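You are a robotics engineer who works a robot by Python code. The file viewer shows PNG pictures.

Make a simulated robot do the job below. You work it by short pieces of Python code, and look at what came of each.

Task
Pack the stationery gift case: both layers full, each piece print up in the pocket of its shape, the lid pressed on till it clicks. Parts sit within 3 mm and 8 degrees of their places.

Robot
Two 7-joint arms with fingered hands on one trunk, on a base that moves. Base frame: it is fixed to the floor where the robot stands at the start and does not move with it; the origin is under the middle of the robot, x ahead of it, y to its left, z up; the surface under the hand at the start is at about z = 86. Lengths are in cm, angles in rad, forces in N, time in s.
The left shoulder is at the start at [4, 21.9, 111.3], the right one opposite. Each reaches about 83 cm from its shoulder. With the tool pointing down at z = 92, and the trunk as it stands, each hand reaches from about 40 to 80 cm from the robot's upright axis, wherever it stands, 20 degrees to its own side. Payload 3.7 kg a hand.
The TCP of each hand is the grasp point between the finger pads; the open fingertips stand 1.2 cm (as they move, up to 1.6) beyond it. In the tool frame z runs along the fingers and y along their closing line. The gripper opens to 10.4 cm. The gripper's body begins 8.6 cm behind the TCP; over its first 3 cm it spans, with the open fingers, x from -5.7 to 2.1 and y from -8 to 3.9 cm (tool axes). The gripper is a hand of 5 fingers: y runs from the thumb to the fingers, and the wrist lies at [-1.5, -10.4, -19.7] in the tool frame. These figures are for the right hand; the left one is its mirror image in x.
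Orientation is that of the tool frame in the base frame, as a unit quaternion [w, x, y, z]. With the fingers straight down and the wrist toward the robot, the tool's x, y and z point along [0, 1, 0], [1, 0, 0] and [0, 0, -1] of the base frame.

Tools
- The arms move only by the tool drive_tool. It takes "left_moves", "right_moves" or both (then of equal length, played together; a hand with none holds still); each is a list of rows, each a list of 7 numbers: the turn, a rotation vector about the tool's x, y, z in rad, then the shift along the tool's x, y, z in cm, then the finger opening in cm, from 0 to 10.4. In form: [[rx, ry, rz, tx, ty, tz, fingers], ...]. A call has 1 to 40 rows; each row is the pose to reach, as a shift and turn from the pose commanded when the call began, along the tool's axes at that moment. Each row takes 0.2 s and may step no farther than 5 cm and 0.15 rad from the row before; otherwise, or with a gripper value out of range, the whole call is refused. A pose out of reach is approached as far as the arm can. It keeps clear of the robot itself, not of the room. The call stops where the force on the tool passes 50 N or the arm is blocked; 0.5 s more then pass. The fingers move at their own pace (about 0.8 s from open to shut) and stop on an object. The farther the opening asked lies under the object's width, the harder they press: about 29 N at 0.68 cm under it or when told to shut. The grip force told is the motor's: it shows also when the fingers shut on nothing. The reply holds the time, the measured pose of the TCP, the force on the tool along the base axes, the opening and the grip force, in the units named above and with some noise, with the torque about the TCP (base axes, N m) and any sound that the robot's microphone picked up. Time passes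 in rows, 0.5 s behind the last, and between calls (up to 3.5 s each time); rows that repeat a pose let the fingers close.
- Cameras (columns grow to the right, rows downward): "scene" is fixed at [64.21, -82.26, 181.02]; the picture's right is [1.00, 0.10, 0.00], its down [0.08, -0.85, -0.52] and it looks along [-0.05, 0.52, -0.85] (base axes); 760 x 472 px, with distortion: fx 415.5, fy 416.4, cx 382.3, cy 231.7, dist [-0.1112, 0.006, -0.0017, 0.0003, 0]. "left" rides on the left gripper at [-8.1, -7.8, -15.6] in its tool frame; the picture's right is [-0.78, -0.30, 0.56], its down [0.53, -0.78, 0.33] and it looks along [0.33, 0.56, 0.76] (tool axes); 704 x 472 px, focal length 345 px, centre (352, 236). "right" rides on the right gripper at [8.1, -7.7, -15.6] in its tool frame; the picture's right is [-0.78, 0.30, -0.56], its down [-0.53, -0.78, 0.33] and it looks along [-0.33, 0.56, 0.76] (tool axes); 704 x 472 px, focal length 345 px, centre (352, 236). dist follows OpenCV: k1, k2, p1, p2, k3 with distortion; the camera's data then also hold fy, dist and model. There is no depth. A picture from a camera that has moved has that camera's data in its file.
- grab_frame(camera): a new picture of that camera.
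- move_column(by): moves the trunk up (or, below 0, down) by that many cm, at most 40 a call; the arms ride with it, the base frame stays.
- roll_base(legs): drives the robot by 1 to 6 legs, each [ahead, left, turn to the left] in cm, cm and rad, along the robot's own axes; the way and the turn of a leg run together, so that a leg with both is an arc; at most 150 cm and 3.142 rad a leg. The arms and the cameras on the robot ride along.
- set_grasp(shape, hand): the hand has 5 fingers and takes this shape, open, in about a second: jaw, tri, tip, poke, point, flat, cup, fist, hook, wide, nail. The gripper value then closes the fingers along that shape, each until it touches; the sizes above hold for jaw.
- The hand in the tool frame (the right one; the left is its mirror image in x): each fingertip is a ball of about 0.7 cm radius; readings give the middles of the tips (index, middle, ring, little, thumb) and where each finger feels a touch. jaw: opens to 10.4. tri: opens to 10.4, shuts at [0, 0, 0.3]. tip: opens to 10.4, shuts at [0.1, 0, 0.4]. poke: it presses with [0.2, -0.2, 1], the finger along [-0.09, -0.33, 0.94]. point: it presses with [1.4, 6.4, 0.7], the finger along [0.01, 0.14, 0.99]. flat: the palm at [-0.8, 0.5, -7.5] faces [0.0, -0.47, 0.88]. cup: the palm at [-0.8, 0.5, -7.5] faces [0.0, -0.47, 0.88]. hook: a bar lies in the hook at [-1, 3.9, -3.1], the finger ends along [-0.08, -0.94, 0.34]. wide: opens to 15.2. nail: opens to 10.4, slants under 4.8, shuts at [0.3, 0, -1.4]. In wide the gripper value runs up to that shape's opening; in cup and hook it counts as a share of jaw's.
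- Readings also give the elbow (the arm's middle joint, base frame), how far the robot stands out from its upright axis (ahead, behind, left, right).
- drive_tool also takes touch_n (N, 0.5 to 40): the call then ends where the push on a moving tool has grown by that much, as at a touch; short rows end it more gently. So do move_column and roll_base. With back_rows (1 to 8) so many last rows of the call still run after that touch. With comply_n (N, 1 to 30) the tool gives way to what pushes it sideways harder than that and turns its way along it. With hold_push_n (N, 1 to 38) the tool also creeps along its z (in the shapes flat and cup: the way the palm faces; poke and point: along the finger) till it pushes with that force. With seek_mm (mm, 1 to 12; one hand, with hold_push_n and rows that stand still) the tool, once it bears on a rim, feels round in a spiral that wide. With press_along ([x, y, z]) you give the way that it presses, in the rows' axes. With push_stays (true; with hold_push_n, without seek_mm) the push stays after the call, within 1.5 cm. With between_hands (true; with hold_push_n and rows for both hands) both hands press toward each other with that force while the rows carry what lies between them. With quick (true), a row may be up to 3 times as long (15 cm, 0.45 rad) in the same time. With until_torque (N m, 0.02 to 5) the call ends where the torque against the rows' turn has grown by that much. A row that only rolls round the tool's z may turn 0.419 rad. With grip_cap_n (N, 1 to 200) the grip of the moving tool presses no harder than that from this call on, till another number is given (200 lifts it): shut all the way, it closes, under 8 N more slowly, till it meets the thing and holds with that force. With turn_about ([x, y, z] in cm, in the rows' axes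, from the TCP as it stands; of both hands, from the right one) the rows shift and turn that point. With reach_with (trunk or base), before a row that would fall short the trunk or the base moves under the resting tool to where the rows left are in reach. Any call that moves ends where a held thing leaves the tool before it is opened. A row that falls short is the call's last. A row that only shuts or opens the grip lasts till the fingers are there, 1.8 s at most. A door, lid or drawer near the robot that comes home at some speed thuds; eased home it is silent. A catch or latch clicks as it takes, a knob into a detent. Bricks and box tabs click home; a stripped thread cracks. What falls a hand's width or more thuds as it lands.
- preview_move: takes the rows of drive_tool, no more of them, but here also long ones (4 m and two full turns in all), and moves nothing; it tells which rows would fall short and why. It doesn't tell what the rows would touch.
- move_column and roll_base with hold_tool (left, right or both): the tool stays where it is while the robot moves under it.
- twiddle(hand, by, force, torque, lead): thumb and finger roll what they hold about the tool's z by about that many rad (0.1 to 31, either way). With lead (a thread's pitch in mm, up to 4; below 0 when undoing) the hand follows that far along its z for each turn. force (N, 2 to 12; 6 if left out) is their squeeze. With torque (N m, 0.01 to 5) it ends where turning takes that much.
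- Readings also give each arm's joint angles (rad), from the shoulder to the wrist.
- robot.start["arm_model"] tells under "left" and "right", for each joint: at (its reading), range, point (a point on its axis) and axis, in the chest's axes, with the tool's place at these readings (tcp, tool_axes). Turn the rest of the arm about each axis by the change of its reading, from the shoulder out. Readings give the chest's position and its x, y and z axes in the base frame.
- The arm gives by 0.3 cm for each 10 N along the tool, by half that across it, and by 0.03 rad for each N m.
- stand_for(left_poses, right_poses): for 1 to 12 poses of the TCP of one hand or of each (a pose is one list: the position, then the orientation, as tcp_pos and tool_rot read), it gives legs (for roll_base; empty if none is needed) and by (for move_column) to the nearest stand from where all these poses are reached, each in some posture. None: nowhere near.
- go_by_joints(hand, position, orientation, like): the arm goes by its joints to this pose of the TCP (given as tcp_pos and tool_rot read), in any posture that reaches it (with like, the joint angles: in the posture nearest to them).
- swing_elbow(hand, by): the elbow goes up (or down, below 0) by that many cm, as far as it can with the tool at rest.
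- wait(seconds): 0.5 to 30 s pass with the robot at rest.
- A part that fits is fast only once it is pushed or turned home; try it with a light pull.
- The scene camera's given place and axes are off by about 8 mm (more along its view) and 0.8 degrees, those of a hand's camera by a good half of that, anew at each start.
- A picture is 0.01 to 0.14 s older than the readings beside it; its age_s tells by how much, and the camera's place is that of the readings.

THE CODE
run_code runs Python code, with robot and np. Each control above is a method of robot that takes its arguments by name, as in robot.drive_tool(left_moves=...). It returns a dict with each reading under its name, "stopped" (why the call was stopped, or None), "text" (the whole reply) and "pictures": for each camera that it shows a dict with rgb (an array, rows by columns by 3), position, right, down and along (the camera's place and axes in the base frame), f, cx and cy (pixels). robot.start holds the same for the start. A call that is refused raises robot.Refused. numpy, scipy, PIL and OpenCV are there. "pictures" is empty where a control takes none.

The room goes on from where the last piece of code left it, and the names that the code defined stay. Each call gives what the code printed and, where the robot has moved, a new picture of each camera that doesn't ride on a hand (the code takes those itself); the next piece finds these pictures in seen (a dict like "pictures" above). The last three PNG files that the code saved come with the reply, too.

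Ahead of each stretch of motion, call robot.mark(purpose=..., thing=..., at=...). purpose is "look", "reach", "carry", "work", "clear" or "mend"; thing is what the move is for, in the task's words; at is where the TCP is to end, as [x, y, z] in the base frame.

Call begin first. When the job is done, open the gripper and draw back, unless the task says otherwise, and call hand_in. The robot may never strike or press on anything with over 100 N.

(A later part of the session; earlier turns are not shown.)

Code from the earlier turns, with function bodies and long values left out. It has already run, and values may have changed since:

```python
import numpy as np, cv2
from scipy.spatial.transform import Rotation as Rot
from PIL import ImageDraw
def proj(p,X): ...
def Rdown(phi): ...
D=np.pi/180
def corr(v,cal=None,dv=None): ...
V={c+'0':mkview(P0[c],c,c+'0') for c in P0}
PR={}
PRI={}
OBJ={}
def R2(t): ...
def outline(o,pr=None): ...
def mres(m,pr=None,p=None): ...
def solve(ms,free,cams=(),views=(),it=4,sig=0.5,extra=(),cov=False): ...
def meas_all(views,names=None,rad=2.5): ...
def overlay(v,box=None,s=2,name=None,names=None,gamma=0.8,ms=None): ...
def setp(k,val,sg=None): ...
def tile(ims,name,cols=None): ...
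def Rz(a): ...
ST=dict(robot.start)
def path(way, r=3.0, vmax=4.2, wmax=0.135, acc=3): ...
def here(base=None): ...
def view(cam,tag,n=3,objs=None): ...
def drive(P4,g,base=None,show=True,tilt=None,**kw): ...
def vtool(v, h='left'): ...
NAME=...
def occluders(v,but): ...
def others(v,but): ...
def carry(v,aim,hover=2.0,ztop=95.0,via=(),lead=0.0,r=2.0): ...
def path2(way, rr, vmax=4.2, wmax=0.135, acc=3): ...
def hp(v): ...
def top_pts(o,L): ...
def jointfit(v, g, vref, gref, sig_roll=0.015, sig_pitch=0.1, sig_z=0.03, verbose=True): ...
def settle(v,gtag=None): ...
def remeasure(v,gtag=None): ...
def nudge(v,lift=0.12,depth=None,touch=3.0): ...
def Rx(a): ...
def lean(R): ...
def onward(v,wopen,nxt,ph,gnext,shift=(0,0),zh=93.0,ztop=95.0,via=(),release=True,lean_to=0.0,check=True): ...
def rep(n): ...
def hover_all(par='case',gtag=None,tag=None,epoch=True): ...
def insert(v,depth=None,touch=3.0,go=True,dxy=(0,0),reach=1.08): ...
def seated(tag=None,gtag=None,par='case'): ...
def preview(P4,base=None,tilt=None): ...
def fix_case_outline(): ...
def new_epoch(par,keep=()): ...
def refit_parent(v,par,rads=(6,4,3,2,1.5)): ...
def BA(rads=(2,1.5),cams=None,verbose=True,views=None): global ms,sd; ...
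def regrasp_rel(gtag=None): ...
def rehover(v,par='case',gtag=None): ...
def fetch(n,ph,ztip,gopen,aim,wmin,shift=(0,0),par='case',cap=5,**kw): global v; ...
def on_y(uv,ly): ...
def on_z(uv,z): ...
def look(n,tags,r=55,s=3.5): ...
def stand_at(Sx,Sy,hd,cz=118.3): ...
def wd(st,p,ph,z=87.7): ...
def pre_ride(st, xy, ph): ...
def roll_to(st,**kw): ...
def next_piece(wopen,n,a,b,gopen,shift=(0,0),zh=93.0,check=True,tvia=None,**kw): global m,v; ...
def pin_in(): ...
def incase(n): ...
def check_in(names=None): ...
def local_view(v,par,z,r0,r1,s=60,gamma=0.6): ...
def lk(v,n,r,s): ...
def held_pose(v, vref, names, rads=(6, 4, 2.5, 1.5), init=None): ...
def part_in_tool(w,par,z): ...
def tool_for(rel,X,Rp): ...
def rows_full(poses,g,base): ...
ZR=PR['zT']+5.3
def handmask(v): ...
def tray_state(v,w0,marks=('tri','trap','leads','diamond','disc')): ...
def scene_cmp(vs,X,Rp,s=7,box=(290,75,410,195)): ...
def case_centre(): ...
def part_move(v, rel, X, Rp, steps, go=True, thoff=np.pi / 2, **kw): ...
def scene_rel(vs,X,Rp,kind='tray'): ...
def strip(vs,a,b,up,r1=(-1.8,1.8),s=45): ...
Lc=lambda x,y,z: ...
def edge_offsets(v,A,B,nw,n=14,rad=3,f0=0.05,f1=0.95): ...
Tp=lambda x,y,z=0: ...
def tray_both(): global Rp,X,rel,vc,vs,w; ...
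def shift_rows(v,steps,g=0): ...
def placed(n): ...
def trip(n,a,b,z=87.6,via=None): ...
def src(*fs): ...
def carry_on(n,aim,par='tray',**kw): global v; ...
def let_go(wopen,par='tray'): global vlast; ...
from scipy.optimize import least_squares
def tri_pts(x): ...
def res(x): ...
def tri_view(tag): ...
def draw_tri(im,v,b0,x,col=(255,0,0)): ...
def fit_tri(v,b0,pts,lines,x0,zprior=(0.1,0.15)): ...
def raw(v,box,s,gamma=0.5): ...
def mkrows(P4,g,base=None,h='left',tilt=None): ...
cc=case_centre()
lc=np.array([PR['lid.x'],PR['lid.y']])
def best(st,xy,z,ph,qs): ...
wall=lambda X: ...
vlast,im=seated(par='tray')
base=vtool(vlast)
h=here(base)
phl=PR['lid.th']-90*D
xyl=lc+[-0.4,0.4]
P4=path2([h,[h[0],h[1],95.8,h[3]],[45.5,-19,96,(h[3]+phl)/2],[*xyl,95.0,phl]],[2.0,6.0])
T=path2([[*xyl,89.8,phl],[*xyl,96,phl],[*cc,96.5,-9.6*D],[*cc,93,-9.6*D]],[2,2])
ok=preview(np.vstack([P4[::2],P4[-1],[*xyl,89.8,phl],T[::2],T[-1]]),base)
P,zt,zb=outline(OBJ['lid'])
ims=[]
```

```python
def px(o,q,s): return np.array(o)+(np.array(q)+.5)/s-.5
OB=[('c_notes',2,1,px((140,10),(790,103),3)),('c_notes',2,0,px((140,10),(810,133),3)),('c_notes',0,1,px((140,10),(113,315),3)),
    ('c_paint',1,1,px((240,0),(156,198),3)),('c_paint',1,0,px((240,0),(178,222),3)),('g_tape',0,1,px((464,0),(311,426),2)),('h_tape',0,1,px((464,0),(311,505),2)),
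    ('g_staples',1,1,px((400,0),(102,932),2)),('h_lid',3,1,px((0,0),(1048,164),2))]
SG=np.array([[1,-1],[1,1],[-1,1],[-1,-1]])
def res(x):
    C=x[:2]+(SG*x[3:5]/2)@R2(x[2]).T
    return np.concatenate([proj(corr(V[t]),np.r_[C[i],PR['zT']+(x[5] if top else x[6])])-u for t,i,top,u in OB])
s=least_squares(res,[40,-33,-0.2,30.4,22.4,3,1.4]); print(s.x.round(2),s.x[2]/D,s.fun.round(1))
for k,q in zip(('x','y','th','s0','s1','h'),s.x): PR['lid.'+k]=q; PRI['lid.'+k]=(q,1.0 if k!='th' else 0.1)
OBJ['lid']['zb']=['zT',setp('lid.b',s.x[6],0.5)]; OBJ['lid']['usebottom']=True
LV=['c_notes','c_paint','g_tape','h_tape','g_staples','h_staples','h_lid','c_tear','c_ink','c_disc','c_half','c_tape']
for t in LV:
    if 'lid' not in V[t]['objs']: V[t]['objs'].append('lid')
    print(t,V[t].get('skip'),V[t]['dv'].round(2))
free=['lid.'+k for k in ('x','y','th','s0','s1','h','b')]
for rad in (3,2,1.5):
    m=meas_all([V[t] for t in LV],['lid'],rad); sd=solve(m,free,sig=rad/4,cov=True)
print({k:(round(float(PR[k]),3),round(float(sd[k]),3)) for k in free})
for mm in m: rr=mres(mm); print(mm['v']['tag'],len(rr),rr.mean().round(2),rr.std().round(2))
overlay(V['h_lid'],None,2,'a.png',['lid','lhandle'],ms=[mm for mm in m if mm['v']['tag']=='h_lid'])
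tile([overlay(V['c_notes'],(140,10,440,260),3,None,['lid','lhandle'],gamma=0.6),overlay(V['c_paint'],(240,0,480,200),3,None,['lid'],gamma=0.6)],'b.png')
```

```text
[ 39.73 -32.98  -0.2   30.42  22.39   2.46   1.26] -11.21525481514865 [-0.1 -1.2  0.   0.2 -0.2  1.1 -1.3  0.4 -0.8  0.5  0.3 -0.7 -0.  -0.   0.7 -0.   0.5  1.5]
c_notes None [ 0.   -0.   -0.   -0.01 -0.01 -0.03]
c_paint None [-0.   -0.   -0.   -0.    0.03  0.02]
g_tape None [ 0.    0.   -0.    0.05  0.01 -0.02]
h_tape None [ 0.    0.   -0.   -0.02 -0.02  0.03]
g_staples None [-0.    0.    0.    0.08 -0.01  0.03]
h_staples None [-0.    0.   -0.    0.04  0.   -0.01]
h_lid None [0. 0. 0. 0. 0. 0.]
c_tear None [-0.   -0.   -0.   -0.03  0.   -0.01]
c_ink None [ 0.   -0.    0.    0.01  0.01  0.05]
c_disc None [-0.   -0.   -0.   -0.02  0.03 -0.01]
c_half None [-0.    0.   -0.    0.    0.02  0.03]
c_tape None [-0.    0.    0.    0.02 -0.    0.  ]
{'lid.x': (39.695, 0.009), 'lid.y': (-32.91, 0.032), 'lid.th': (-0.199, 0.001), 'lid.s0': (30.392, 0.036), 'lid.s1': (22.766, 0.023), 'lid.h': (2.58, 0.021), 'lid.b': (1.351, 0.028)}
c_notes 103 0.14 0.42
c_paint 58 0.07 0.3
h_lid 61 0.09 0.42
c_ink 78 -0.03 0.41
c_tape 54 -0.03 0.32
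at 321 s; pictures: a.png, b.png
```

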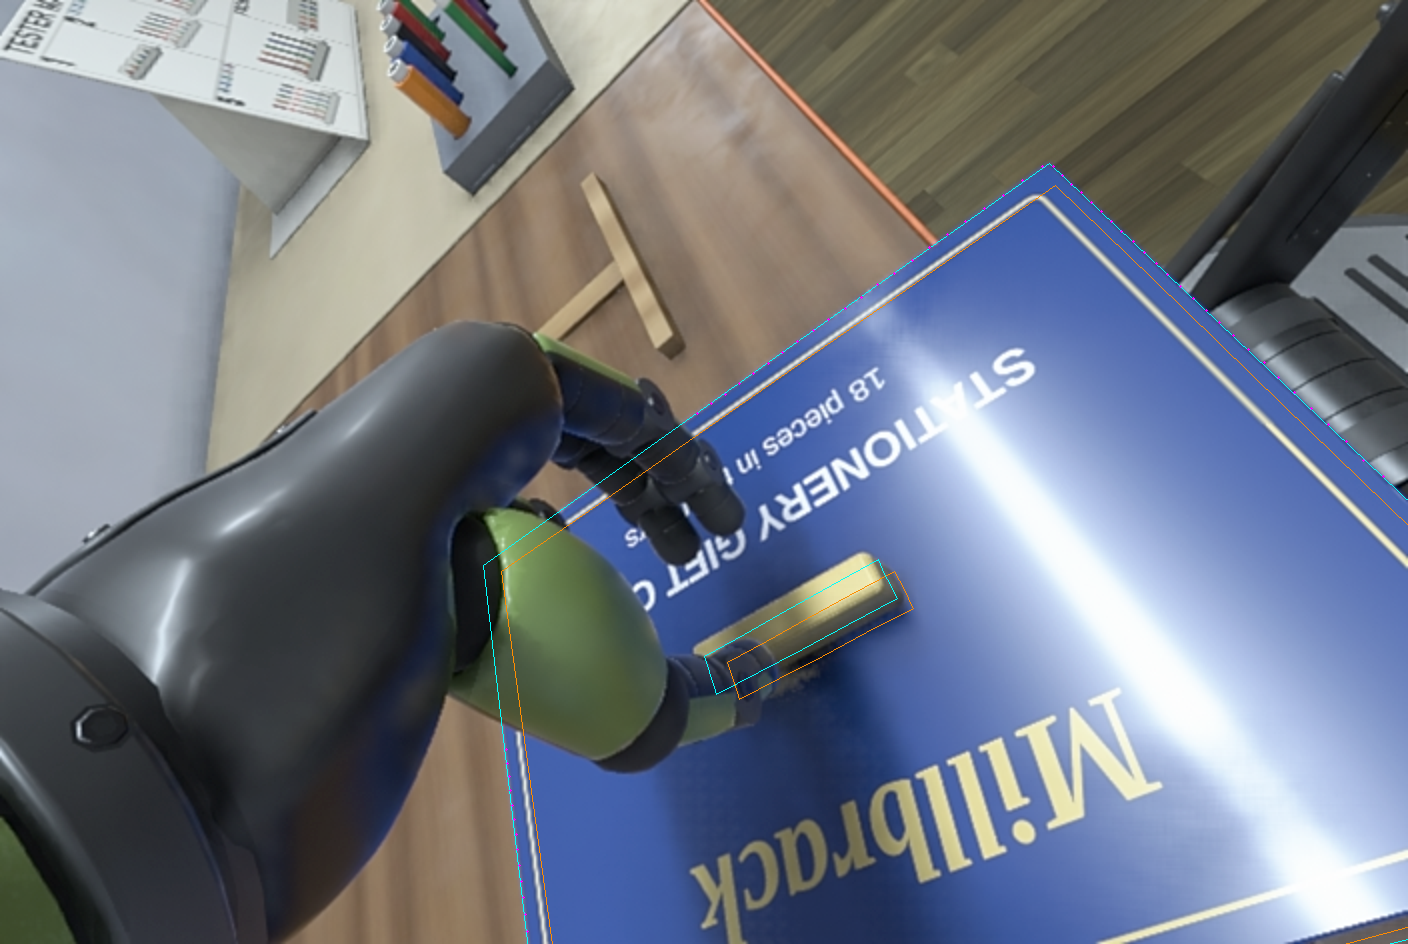

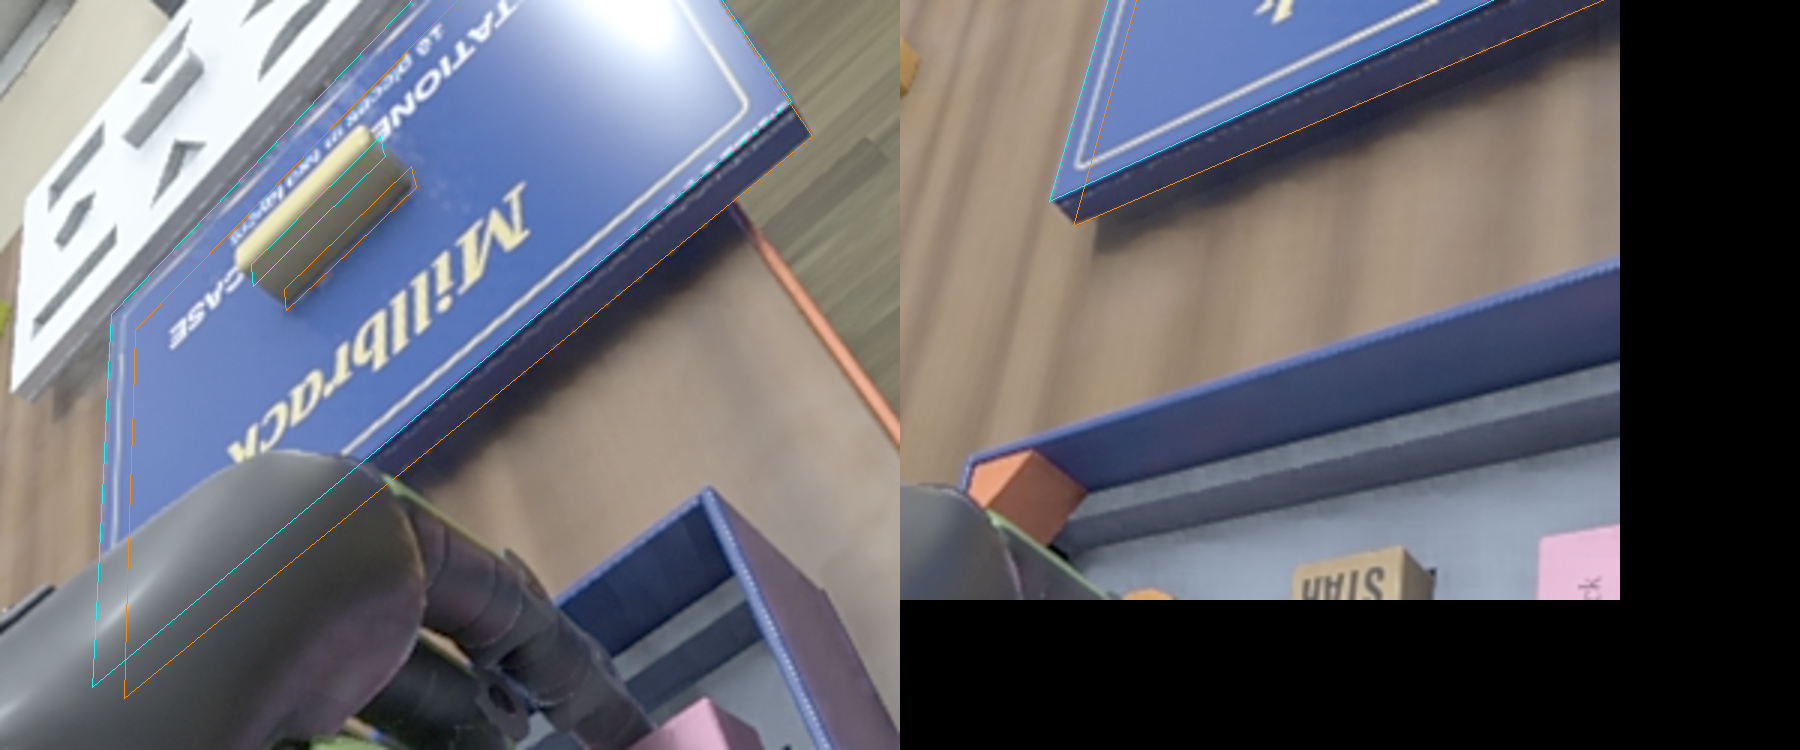

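```python
from scipy.ndimage import gaussian_filter1d
def line_meas(v,A,B,kind='edge',rad=3,n=24,f0=0.04,f1=0.96,c=None,minw=6,mask=True):
    c=c or corr(v); f32=v['rgb'].astype(np.float32); out=[]; Hh,Ww=f32.shape[:2]; mk=v.get('mask') if mask else None
    for f in np.linspace(f0,f1,n):
        X=A+(B-A)*f
        if (X-c['position'])@c['along']<4: continue
        u=proj(c,X); t=proj(c,X+(B-A)*0.005)-u; t/=np.linalg.norm(t); nn=np.array([t[1],-t[0]])
        if not(rad+3<u[0]<Ww-rad-4 and rad+3<u[1]<Hh-rad-4): continue
        if mk is not None and mk[int(u[1])-3:int(u[1])+4,int(u[0])-3:int(u[0])+4].any(): continue
        ts=np.arange(-rad-2,rad+2.01,.1); prof=0
        for a in np.linspace(-2.5,2.5,11):
            q=(u+nn*ts[:,None]+t*a).astype(np.float32); prof=prof+cv2.remap(f32,q[None,:,0],q[None,:,1],cv2.INTER_CUBIC)[0]/11
        if kind=='edge': g=np.linalg.norm(np.gradient(gaussian_filter1d(prof,4,axis=0),axis=0),axis=1)*10
        else: y=prof[:,0]+prof[:,1]*0.5; g=gaussian_filter1d(y,10)-gaussian_filter1d(y,25,mode='nearest')
        g=g[20:-20]; i=g.argmax()
        if i in(0,len(g)-1) or g[i]<minw: continue
        out.append((f,*(u+nn*ts[20+i]),*nn))
    return np.array(out).reshape(-1,5)
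def lid_lines(G,X,Rp):
    # G: s0,s1,skirt,gx,gy ; X: middle of the lid's top
    L={}
    for nm,hx,hy,z in(('top',G[0]/2,G[1]/2,0),('bot',G[0]/2,G[1]/2,-G[2]),('gold',G[3]/2,G[4]/2,0)):
        C=X+np.c_[SG*[hx,hy],np.full(4,z)]@Rp.T
        for i in range(4): L[nm,i]=(C[i],C[(i+1)%4])
    return L
NS=np.array([[1,0,0],[0,1,0],[-1,0,0],[0,-1,0.]])
def lid_meas(v,G,X,Rp,rad,c=None,kinds=('top','bot','gold')):
    c=c or corr(v); L=lid_lines(G,X,Rp); out=[]
    for (nm,i),(A,B) in L.items():
        side=(c['position']-A)@(Rp@NS[i])
        if nm not in kinds or (nm=='bot' and side<8) or (nm=='top' and 0<side<8): continue
        m=line_meas(v,A,B,'ridge' if nm=='gold' else 'edge',rad,c=c,f0=0.06,f1=0.94,minw=8 if nm=='gold' else 5)
        if len(m): out.append(((nm,i),m))
    return out
def lid_res(ms,c,G,X,Rp):
    L=lid_lines(G,X,Rp); r=[]
    for k,m in ms:
        A,B=L[k]; r.append(np.sum((proj(c,A+(B-A)*m[:,:1])-m[:,1:3])*m[:,3:5],1))
    return r
def lid_draw(v,G,X,Rp,box,s,ms=(),c=None,gamma=0.7):
    c=c or corr(v); im=raw(v,box,s,gamma); d=ImageDraw.Draw(im); o=np.array([int(box[0]),int(box[1])])
    for (nm,i),(A,B) in lid_lines(G,X,Rp).items():
        Q=A+(B-A)*np.linspace(0,1,30)[:,None]; Q=Q[(Q-c['position'])@c['along']>4]
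        if len(Q)>1: d.line([tuple(q) for q in (proj(c,Q)-o+.5)*s-.5],fill={'top':(0,255,255),'bot':(255,140,0),'gold':(255,0,0)}[nm])
    for k,m in ms:
        for q in (m[:,1:3]-o+.5)*s-.5: d.ellipse([q[0]-1.5,q[1]-1.5,q[0]+1.5,q[1]+1.5],fill=(255,0,255))
    return im
LV=['c_notes','c_paint','g_tape','h_tape','g_staples','h_staples','h_lid','c_tear','c_disc','c_half']
x=np.r_[39.73,-32.98,-11.2*D,2.46,30.42,22.39,1.2,28.6,20.6,np.zeros(3*len(LV))]
def un(x): return x[4:9],np.r_[x[:2],PR['zT']+x[3]],Rz(x[2])
def cam_(i,x): c=dict(corr(V[LV[i]])); c['position']=c['position']+x[9+3*i:12+3*i]; return c
for rad in (6,4,2.5,1.5):
    MS=[lid_meas(V[t],*un(x),rad,c=cam_(i,x)) for i,t in enumerate(LV)]
    def res(x): return np.concatenate([r for i in range(len(LV)) for r in lid_res(MS[i],cam_(i,x),*un(x))]+[x[9:]/0.05*0.8])
    s=least_squares(res,x,loss='soft_l1',f_scale=0.4); x=s.x; print(rad,x[:9].round(2),round(x[2]/D,2),np.sqrt(np.mean(s.fun**2)).round(2))
for i,t in enumerate(LV): print(t,x[9+3*i:12+3*i].round(2),[(k,len(r),float(np.median(r).round(1))) for (k,m),r in zip(MS[i],lid_res(MS[i],cam_(i,x),*un(x)))])
i=LV.index('h_lid'); lid_draw(V['h_lid'],*un(x),(0,0,704,472),2,MS[i],c=cam_(i,x)).save('a.png')
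```

```text
6 [ 39.75 -33.02  -0.2    2.48  30.51  22.3    1.39  28.64  20.6 ] -11.31 1.77
4 [ 39.77 -33.03  -0.2    2.46  30.48  22.52   1.29  28.61  20.65] -11.31 0.9
2.5 [ 39.77 -33.02  -0.2    2.47  30.51  22.55   1.28  28.64  20.66] -11.31 0.49
1.5 [ 39.76 -33.02  -0.2    2.47  30.51  22.59   1.27  28.64  20.67] -11.31 0.32
c_notes [-0.01 -0.01 -0.02] [(('top', 0), 14, 0.1), (('top', 1), 12, 0.3), (('top', 2), 7, -0.3), (('top', 3), 7, 0.1), (('bot', 1), 11, 0.0), (('gold', 0), 15, -0.1), (('gold', 1), 12, -0.2), (('gold', 2), 9, -0.0), (('gold', 3), 17, 0.1)]
c_paint [-0.02 -0.   -0.01] [(('top', 0), 9, 0.2), (('top', 1), 12, 0.3), (('bot', 1), 11, -0.0), (('gold', 0), 8, 0.1), (('gold', 1), 10, -0.2)]
g_tape [-0.02 -0.16  0.  ] [(('top', 0), 10, 0.1), (('top', 3), 1, -0.3), (('gold', 0), 9, -0.1)]
h_tape [-0.   -0.06 -0.01] [(('top', 0), 12, 0.3), (('gold', 0), 11, -0.2), (('gold', 3), 1, -0.3)]
g_staples [ 0.   -0.    0.04] [(('top', 0), 24, -0.2), (('gold', 0), 24, 0.1)]
h_staples [-0.   -0.01  0.07] [(('top', 0), 24, -0.1), (('top', 3), 5, -0.7), (('gold', 0), 24, 0.1), (('gold', 1), 1, -0.0), (('gold', 3), 5, 0.4)]
h_lid [ 0.09  0.12 -0.  ] [(('top', 0), 8, -0.5), (('top', 2), 16, 0.2), (('top', 3), 13, -0.5), (('gold', 0), 8, 0.3), (('gold', 1), 4, -0.0), (('gold', 2), 18, -0.1), (('gold', 3), 13, 0.4)]
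c_tear [0.01 0.   0.  ] [(('top', 0), 1, -0.9), (('top', 1), 5, 0.0), (('bot', 1), 5, 0.1), (('gold', 0), 1, 0.2), (('gold', 1), 3, -0.1)]
c_disc [ 0.    0.03 -0.03] [(('top', 0), 3, -0.2), (('top', 1), 9, 0.1), (('bot', 1), 9, 0.1), (('gold', 0), 2, 0.7), (('gold', 1), 9, -0.1)]
c_half [0.   0.06 0.  ] [(('gold', 3), 5, 0.0)]
at 321 s; pictures: a.png
```

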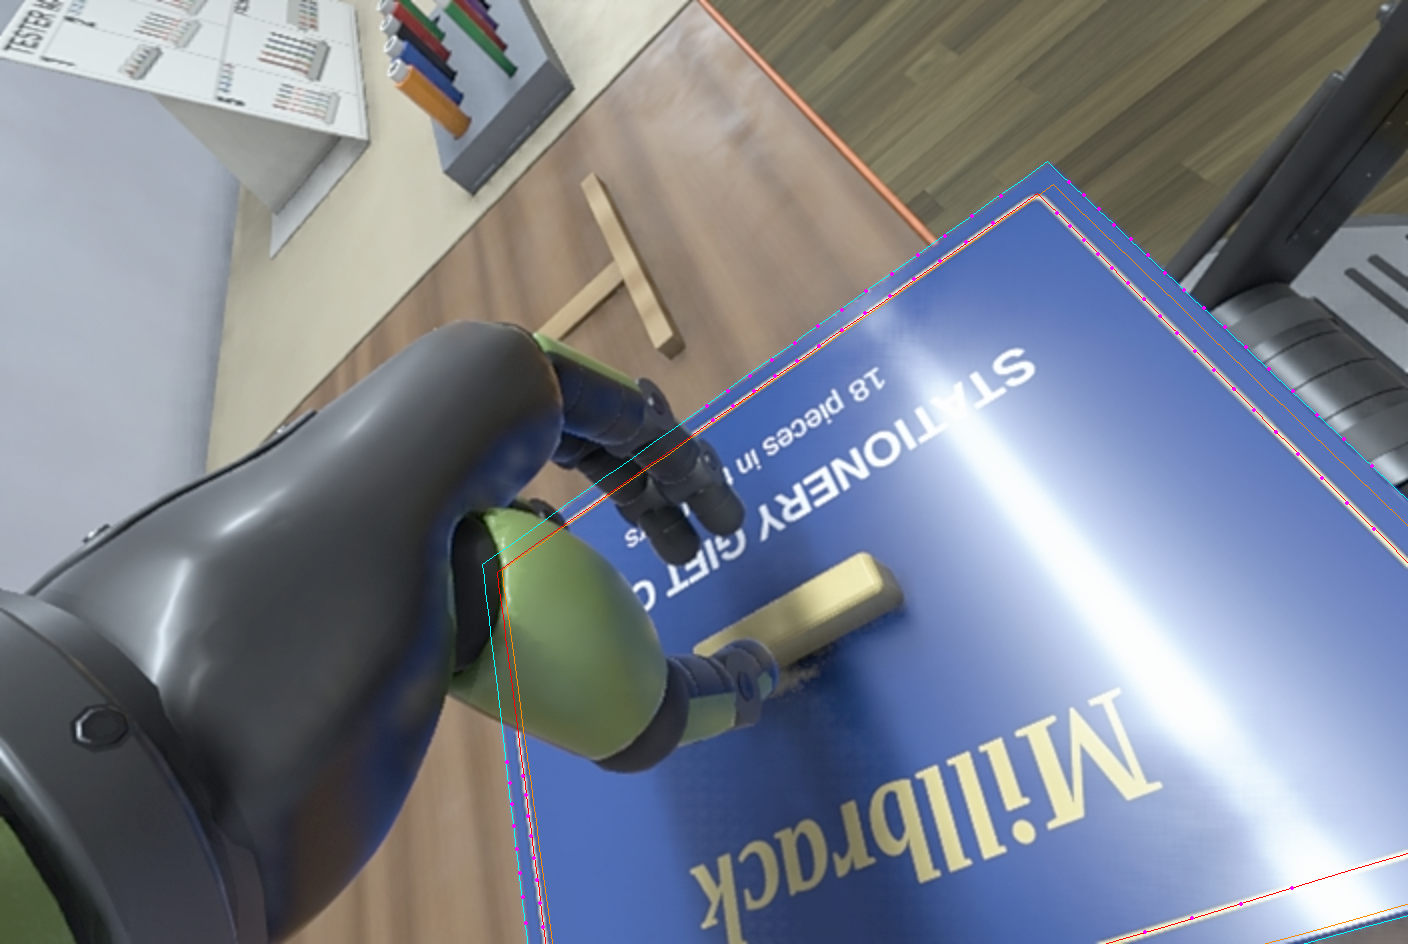

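```python
G,XL,RL=un(x); G=G.copy()
for k,q in zip(('x','y','th','h','s0','s1'),x[:6]): PR['lid.'+k]=q
PR['lid.b']=x[3]-x[6]
for i,t in enumerate(LV):
    if t=='h_lid': 
        c0=corr(V[t])['position'].copy(); V[t]['dv'][3:]=x[9+3*i:12+3*i]; print('check',corr(V[t])['position']-c0,x[9+3*i:12+3*i])
PR['lh.h'],PR['lh.s0'],PR['lh.s1']=2.2,6.8,1.4
w=V['h_lid']; u=proj(corr(w),XL+[0,0,1]); w2=V['c_notes']; u2=proj(corr(w2),XL+[0,0,1])
tile([overlay(w,(u[0]-70,u[1]-55,u[0]+70,u[1]+55),6,None,['lhandle']),overlay(w2,(u2[0]-45,u2[1]-40,u2[0]+45,u2[1]+40),8,None,['lhandle'])],'a.png')
```

```text
check [ 0.02081556  0.11976548 -0.08977477] [ 0.08802074  0.12283653 -0.00032402]
at 321 s; pictures: a.png
```

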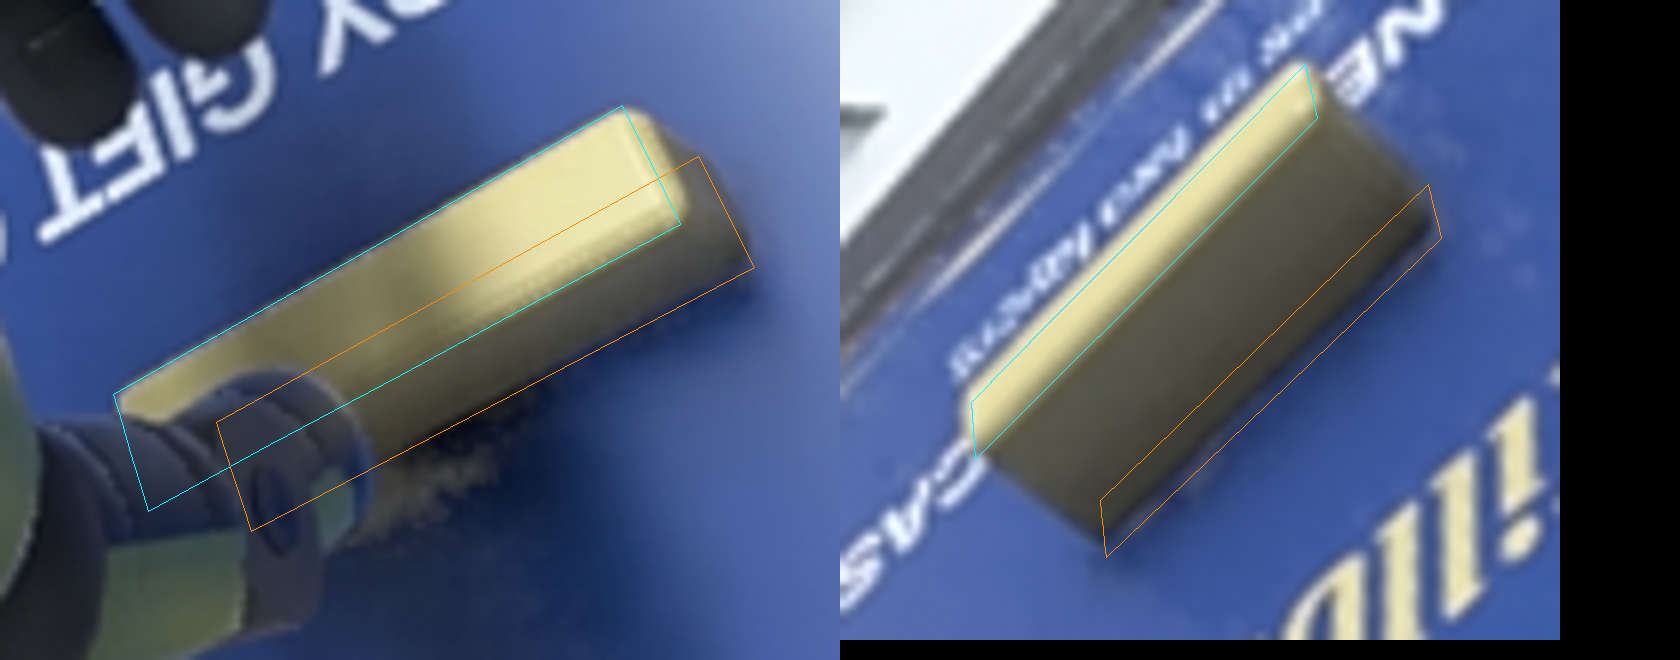

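```python
def set_shift(v,d):
    v['dv']=v['dv'].copy(); v['dv'][3:]=0; c0=corr(v)['position'].copy(); J=[]
    for k in range(3):
        v['dv'][3:]=np.eye(3)[k]; J.append(corr(v)['position']-c0)
    v['dv'][3:]=np.linalg.solve(np.array(J).T,d)
set_shift(V['h_lid'],x[9+3*LV.index('h_lid'):][:3]); PR['lh.s0']=7.0
v=V['h_lid']; base=vtool(v); h=here(base); phl=PR['lid.th']-90*D
xy=XL[:2]+0.12*np.array([np.cos(phl),np.sin(phl)]); z=XL[2]+1.15
P4=path([h,[*xy,z+2.5,phl],[*xy,z,phl]],r=1.5,vmax=3.0); P4=np.vstack([P4,P4[-1],P4[-1]]); print(P4.round(2))
drive(P4,[3.0]*(len(P4)-1)+[0],base,grip_cap_n=7.5); print(ST['left_fingertips'])
def lid_in_hand(v,init,rads=(5,3,2,1.5),show=True):
    # pose of the lid in the tool frame: (middle of top, axes)
    p,R=vtool(v); c=corr(v); y=np.zeros(6)
    def pose(y): return p+R@(init[0]+y[:3]),R@Rot.from_rotvec(y[3:]).as_matrix()@init[1]
    for rad in rads:
        ms=lid_meas(v,G,*pose(y),rad,kinds=('top','gold'))
        s=least_squares(lambda y:np.concatenate(lid_res(ms,c,G,*pose(y))+[y[:3]/[0.4,0.2,0.3]*0.3,y[3:]/0.05*0.3]),y,loss='soft_l1',f_scale=0.4); y=s.x
    sd=np.sqrt(np.diag(np.linalg.inv(s.jac.T@s.jac)))*0.3
    X,Rp=pose(y); rel=(R.T@(X-p),R.T@Rp)
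    if show: print('lid in hand',rel[0].round(2),'rot',(Rot.from_matrix(rel[1]@(Rdown(-np.pi/2).T).T).as_rotvec()/D).round(2),'sd',sd[:3].round(2),(sd[3:]/D).round(2),'rms %.2f'%np.sqrt(np.mean(s.fun**2)),[(k,len(m)) for k,m in ms])
    return rel,X,Rp,ms
v=view('left','g_lid',6); handmask(v); p,R=vtool(v)
rel,X,Rp,ms=lid_in_hand(v,(R.T@(XL-p),R.T@RL)); print('lid moved',(X-XL).round(2),(Rot.from_matrix(Rp@RL.T).as_rotvec()/D).round(2))
lid_draw(v,G,X,Rp,(0,0,704,472),2,ms).save('a.png')
```

```text
[[ 39.67 -33.03  94.38  -1.77]
 [ 39.71 -33.1   93.15  -1.77]
 [ 39.74 -33.14  91.54  -1.77]
 [ 39.74 -33.14  90.47  -1.77]
 [ 39.74 -33.14  89.93  -1.77]
 [ 39.74 -33.14  89.93  -1.77]
 [ 39.74 -33.14  89.93  -1.77]]
t=323.1 stop=None tcp=[ 39.77 -33.13  89.96] yaw=-101.4 F=[-0.1, -1.1, 1.1] w=1.04 gf=8.0 elbow=[30.56, 1.78, 118.82] {'left_mean force': [-0.03, -0.35, 0.46], 'left_touch': [[-0.89, 0.54, 0.41], [0.78, 0.45, 0.41], None, None, [-0.01, -0.93, 0.32]], "left joints allow a turn about the tool's z of": [2.967, -1.047]}
[[-0.92, 1.14, 0.41], [0.8, 1.03, 0.43], [2.44, -0.67, -5.62], [3.62, -1.0, -6.1], [-0.08, -1.55, 0.27]]
lid in hand [ 0.04 -0.13  1.17] rot [ 1.05 -0.72  0.36] sd [0.02 0.07 0.02] [0.27 0.12 0.11] rms 0.37 [(('top', 0), 5), (('top', 2), 14), (('top', 3), 12), (('gold', 0), 7), (('gold', 2), 16), (('gold', 3), 12)]
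lid moved [ 0.04 -0.01 -0.02] [ 1.14  0.33 -0.34]
at 323 s; pictures: scene, a.png
```

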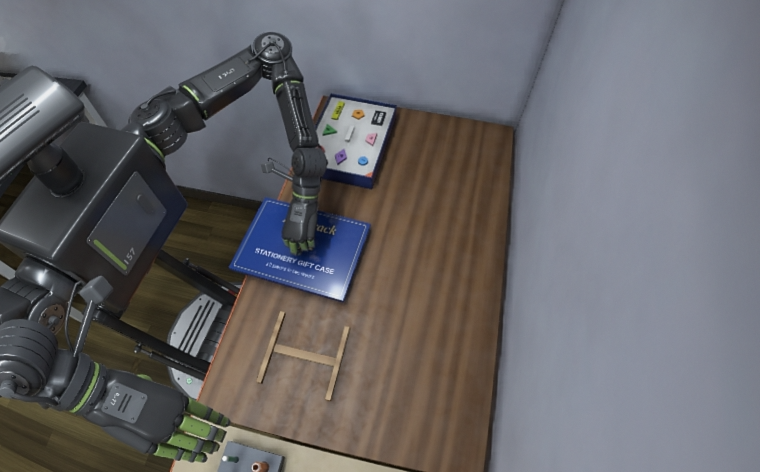

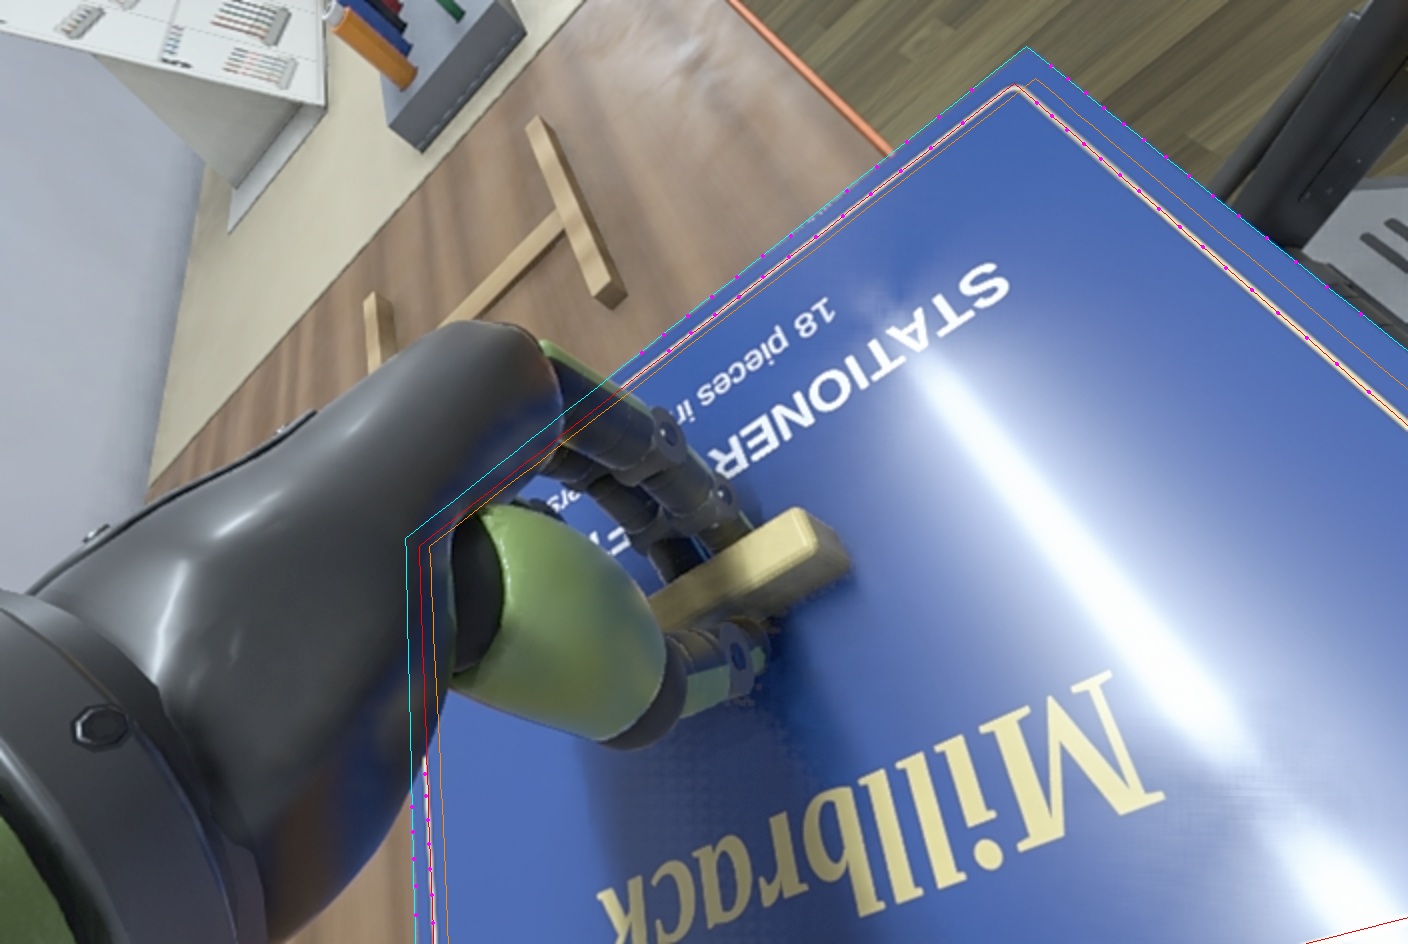

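```python
REL=rel; base=vtool(v); h=here(base); cc=case_centre(); thc=PR['case.th']
pre=cc+R2(thc)@[-8.5,0.0]
P4=path2([h,[h[0],h[1],96.8,h[3]],[*pre,96.6,thc]],[2.0],vmax=3.4,wmax=0.11); P4=np.vstack([P4,P4[-1],P4[-1]]); print(len(P4),P4[::3].round(2))
if preview(np.vstack([P4,[*cc,96,thc],[*cc,92.5,thc]]),base):
    robot.mark(purpose='carry',thing='lid',at=[round(float(a),1) for a in (*cc,93.0)]); drive(P4,0,base,grip_cap_n=14); print(ST['left_joint angles'],ST['left_fingertips'],ST['left_torque'])
    v=view('left','p_lid',6); handmask(v)
    rel,X,Rp,ms=lid_in_hand(v,REL,rads=(8,5,3,2,1.5))
    lid_draw(v,G,X,Rp,(0,0,704,472),2,ms).save('a.png')
```

```text
23 [[ 39.73 -33.15  90.51  -1.77]
 [ 39.73 -33.08  95.43  -1.76]
 [ 39.67 -26.08  96.76  -1.48]
 [ 39.6  -18.4   96.72  -1.16]
 [ 39.54 -10.73  96.69  -0.85]
 [ 39.47  -3.05  96.65  -0.53]
 [ 39.41   3.99  96.61  -0.25]
 [ 39.39   5.91  96.6   -0.17]]
preview: every row is in reach
t=328.7 stop=None tcp=[39.57  6.03 96.74] yaw=-9.7 F=[-0.1, 0.3, -1.7] w=0.77 gf=14.1 elbow=[0.5, 6.45, 113.33] {'left_mean force': [0.16, 0.03, -1.79], 'left_touch': [[-0.89, 0.58, 0.39], [0.85, 0.39, 0.44], None, None, [0.0, -0.92, 0.36]], "left joints allow a turn about the tool's z of": [2.094, -2.094]}
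[1.869, 2.197, -1.745, 1.967, 1.564, -1.072, -0.211] [[-0.83, 1.06, 0.35], [1.1, 0.85, 0.36], [2.53, -0.36, -6.55], [3.71, -0.46, -7.13], [-0.03, -1.35, 0.29]] [-0.01, 0.0, -0.01]
lid in hand [0.71 0.46 0.76] rot [ 7.14 -5.22  3.15] sd [0.02 0.12 0.04] [0.41 0.14 0.17] rms 0.48 [(('top', 0), 4), (('top', 2), 1), (('top', 3), 13), (('gold', 0), 2), (('gold', 2), 3), (('gold', 3), 12)]
at 329 s; pictures: scene, a.png
```

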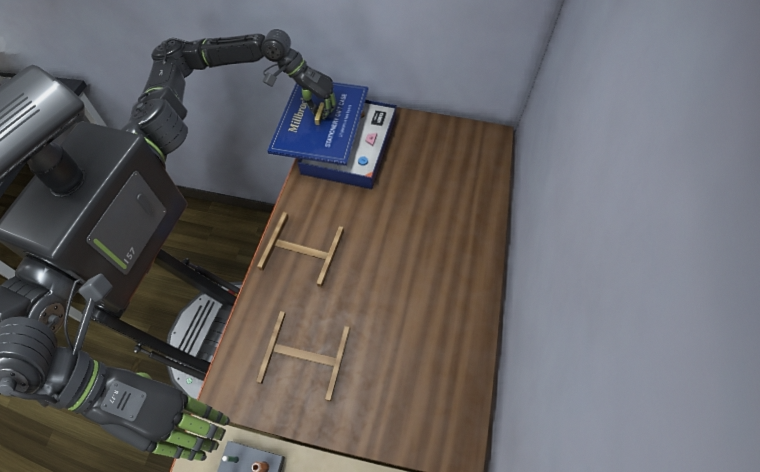

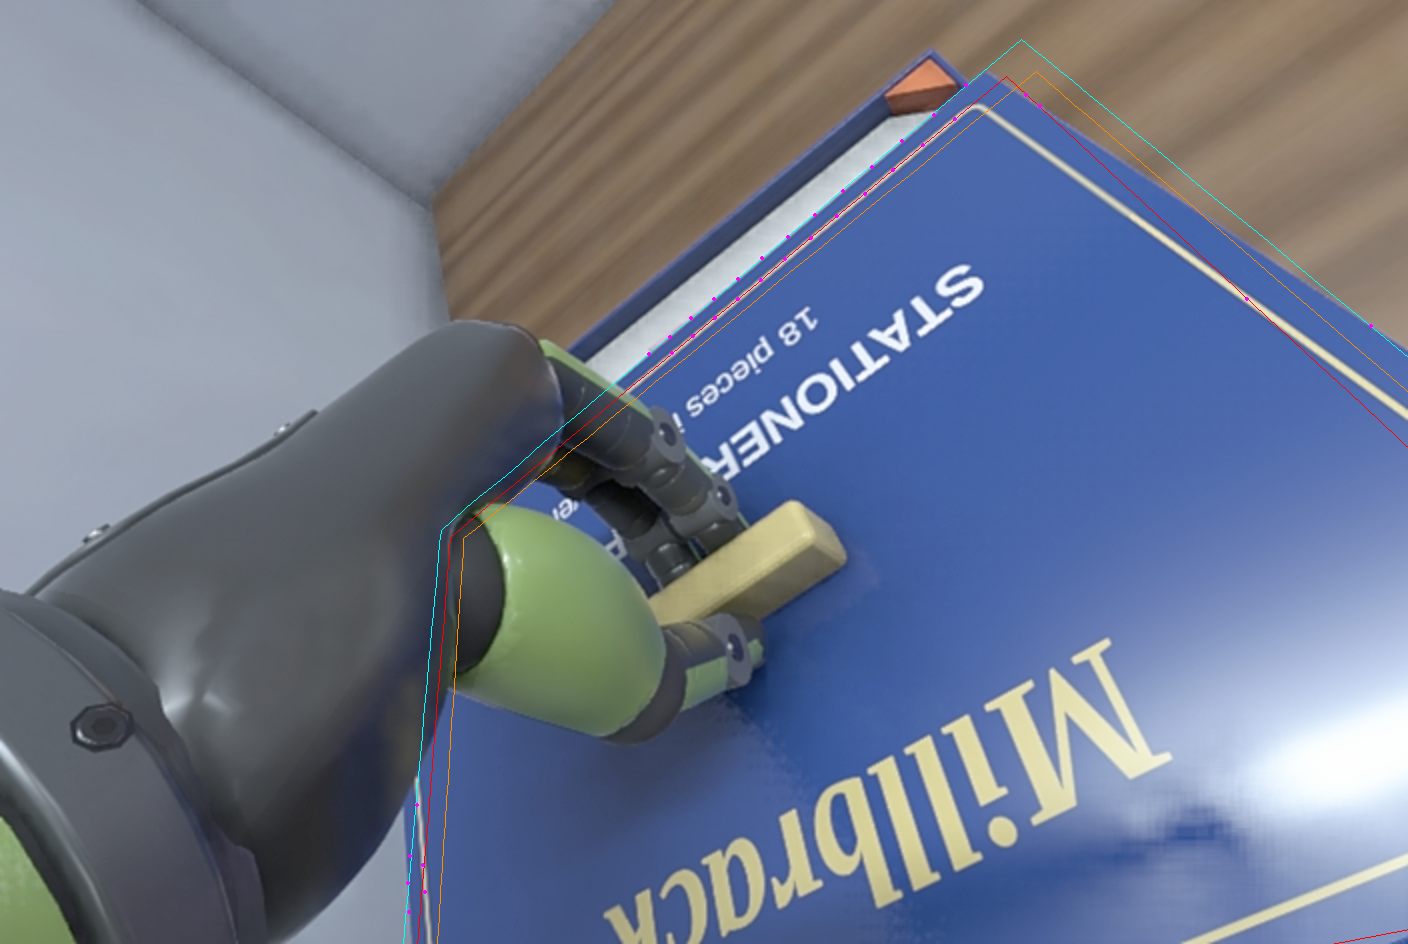

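```python
SC=14
def lid_rect(v,X,Rp,c=None):
    c=c or corr(v); us=np.arange(-15,15,1/SC); ws=np.arange(-11,11,1/SC); U,W=np.meshgrid(us,ws); Q=X+U[...,None]*Rp[:,0]+W[...,None]*Rp[:,1]
    uv=proj(c,Q).astype(np.float32); im=cv2.remap(v['rgb'][...,0].astype(np.float32),uv[...,0],uv[...,1],cv2.INTER_CUBIC)
    bad=cv2.remap(cv2.dilate(v['mask'].astype(np.uint8),np.ones((7,7),np.uint8)),uv[...,0],uv[...,1],cv2.INTER_NEAREST,borderValue=1)>0
    bad|=(Q-c['position'])@c['along']<3; bad|=(np.abs(U)<5.5)&(np.abs(W)<3.0)
    return cv2.GaussianBlur(im,(0,0),0.8)-cv2.GaussianBlur(im,(0,0),6),bad
REFI,REFB=lid_rect(V['h_lid'],XL,RL); HB=12
ok_=(cv2.dilate(REFB.astype(np.uint8),np.ones((2*HB+5,2*HB+5),np.uint8))==0).astype(np.uint8); ok_[:30]=0; ok_[-30:]=0; ok_[:,:30]=0; ok_[:,-30:]=0
FE=cv2.goodFeaturesToTrack(REFI,120,0.04,10,mask=ok_,blockSize=15)[:,0].astype(int); print(len(FE))
def lid_feats(v,X,Rp,rad):
    I,B=lid_rect(v,X,Rp); c=corr(v); out=[]
    for a,b in FE:
        if min(a,b)<HB+rad or a+HB+rad>=I.shape[1] or b+HB+rad>=I.shape[0] or B[b-HB:b+HB+1,a-HB:a+HB+1].any(): continue
        S=cv2.matchTemplate(I[b-HB-rad:b+HB+rad+1,a-HB-rad:a+HB+rad+1],REFI[b-HB:b+HB+1,a-HB:a+HB+1],cv2.TM_CCOEFF_NORMED); j,i=np.unravel_index(S.argmax(),S.shape)
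        if S.max()<0.8 or i in(0,2*rad) or j in(0,2*rad): continue
        di=(S[j,i-1]-S[j,i+1])/(2*(S[j,i-1]-2*S[j,i]+S[j,i+1])); dj=(S[j-1,i]-S[j+1,i])/(2*(S[j-1,i]-2*S[j,i]+S[j+1,i]))
        q0=np.array([a/SC-15,b/SC-11,0]); q1=q0+np.array([i+di-rad,j+dj-rad,0])/SC; out.append(np.r_[q0,proj(c,X+Rp@q1)])
    return np.array(out).reshape(-1,5)
def lid_in_hand(v,init,rads=((16,0),(6,4),(3,2),(3,1.5)),show=True):
    p,R=vtool(v); c=corr(v); y=np.zeros(6)
    def pose(y): return p+R@(init[0]+y[:3]),R@Rot.from_rotvec(y[3:]).as_matrix()@init[1]
    for rf,rad in rads:
        F=lid_feats(v,*pose(y),rf); ms=lid_meas(v,G,*pose(y),rad,kinds=('top','gold')) if rad else []
        def res(y):
            X,Rp=pose(y); return np.concatenate(lid_res(ms,c,G,X,Rp)+[(proj(c,X+F[:,:3]@Rp.T)-F[:,3:]).ravel(),y[:3]/0.5*0.3,y[3:]/0.1*0.3])
        s=least_squares(res,y,loss='soft_l1',f_scale=0.4); y=s.x
    sd=np.sqrt(np.diag(np.linalg.inv(s.jac.T@s.jac)))*0.3
    X,Rp=pose(y); rel=(R.T@(X-p),R.T@Rp)
    if show: print('lid in hand',rel[0].round(2),'rot',(Rot.from_matrix(rel[1]@Rdown(-np.pi/2)).as_rotvec()/D).round(2),'sd',sd[:3].round(2),(sd[3:]/D).round(2),'rms %.2f'%np.sqrt(np.mean(s.fun**2)),len(F),[(k[0][0]+str(k[1]),len(m)) for k,m in ms])
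    return rel,X,Rp,ms,F
rel0,X0,Rp0,ms,F=lid_in_hand(V['g_lid'],REL); print('at grip: moved',(X0-XL).round(2),(Rot.from_matrix(Rp0@RL.T).as_rotvec()/D).round(2))
v=V['p_lid']; rel,X,Rp,ms,F=lid_in_hand(v,rel0)
im=lid_draw(v,G,X,Rp,(0,0,704,472),2,ms); d=ImageDraw.Draw(im)
for q in F[:,3:]*2+.5: d.ellipse([q[0]-2,q[1]-2,q[0]+2,q[1]+2],fill=(0,255,0))
im.save('a.png')
```

```text
35
lid in hand [-0.03 -0.27  1.21] rot [ 0.04 -0.16 -0.05] sd [0.   0.   0.01] [0.05 0.03 0.02] rms 0.32 27 [('t0', 5), ('t2', 14), ('t3', 12), ('g0', 7), ('g2', 16), ('g3', 12)]
at grip: moved [-0.    0.14 -0.06] [ 0.04 -0.01  0.07]
lid in hand [ 0.03 -0.26  1.24] rot [ 1.37  1.17 -4.41] sd [0.   0.   0.01] [0.05 0.04 0.02] rms 0.36 28 [('t0', 5), ('t2', 16), ('t3', 12), ('g0', 6), ('g1', 3), ('g2', 17), ('g3', 11)]
at 329 s; pictures: a.png
```

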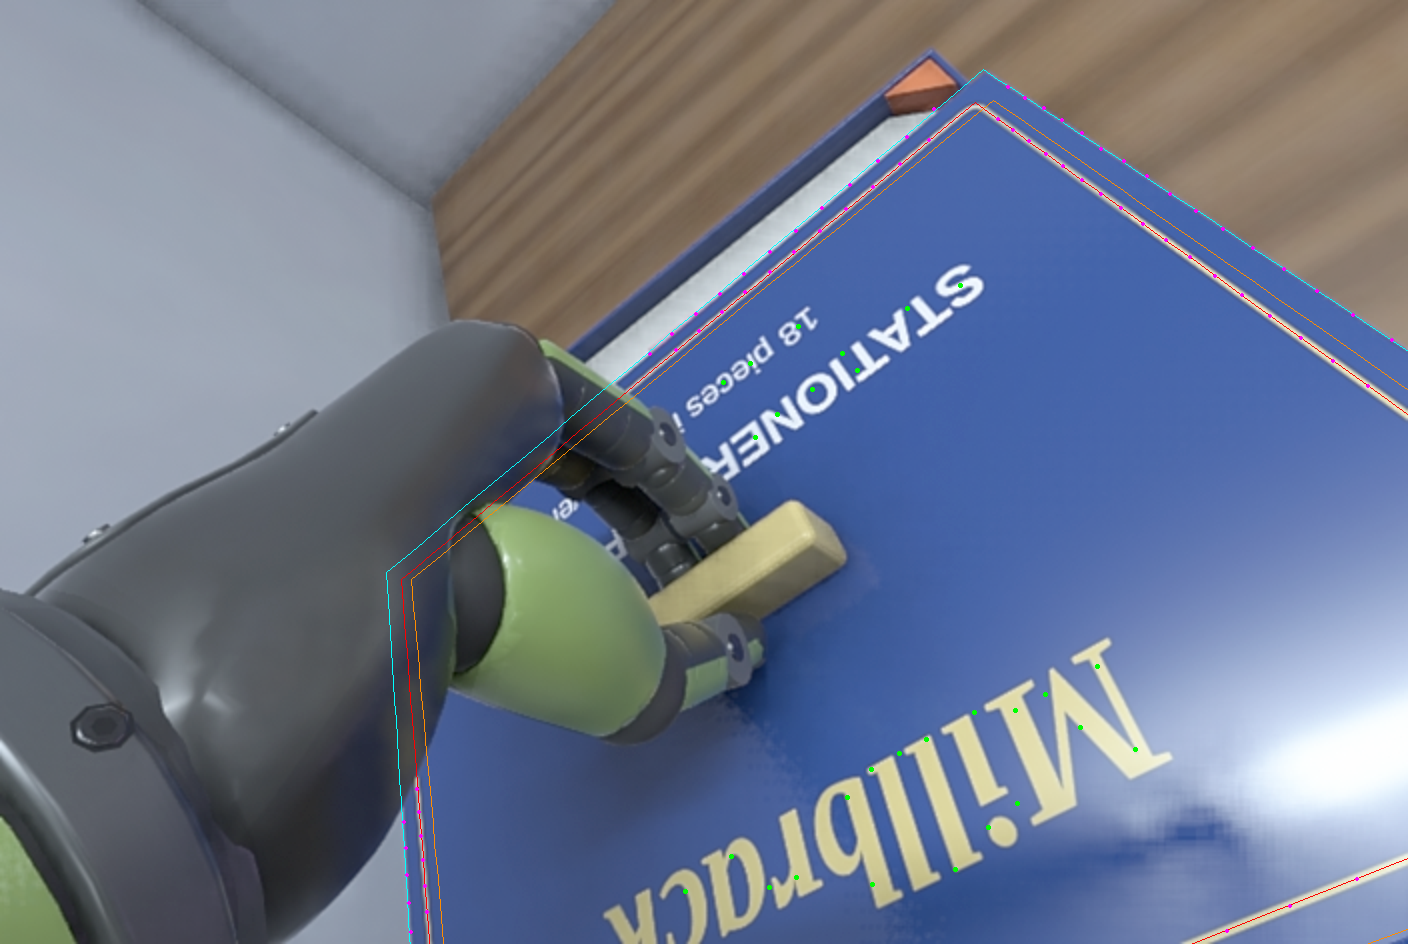

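```python
Pc,ztc,zbc=outline(OBJ['case']); cm=Pc.mean(0); print('case outline',Pc.round(2),'middle',cm.round(2),case_centre().round(2),ztc,ZR)
v=V['p_lid']; c=corr(v); K=np.r_[Pc[0],ztc]; u=proj(c,K); box=(u[0]-75,u[1]-15,u[0]+35,u[1]+65)
tile([overlay(v,box,7,None,['case','tray'],gamma=0.6),raw(v,box,7,0.6)],'a.png')
w=V['c_diamond']; u=proj(corr(w),K); box=(u[0]-75,u[1]-15,u[0]+35,u[1]+65)
tile([overlay(w,box,7,None,['case','tray'],gamma=0.6),raw(w,box,7,0.6)],'b.png')
```

```text
case outline [[ 55.98 -11.85]
 [ 60.91  17.37]
 [ 39.51  20.97]
 [ 34.59  -8.24]] middle [47.75  4.56] [47.77  4.5 ] 91.52009395623057 91.60794901867986
at 329 s; pictures: a.png, b.png
```

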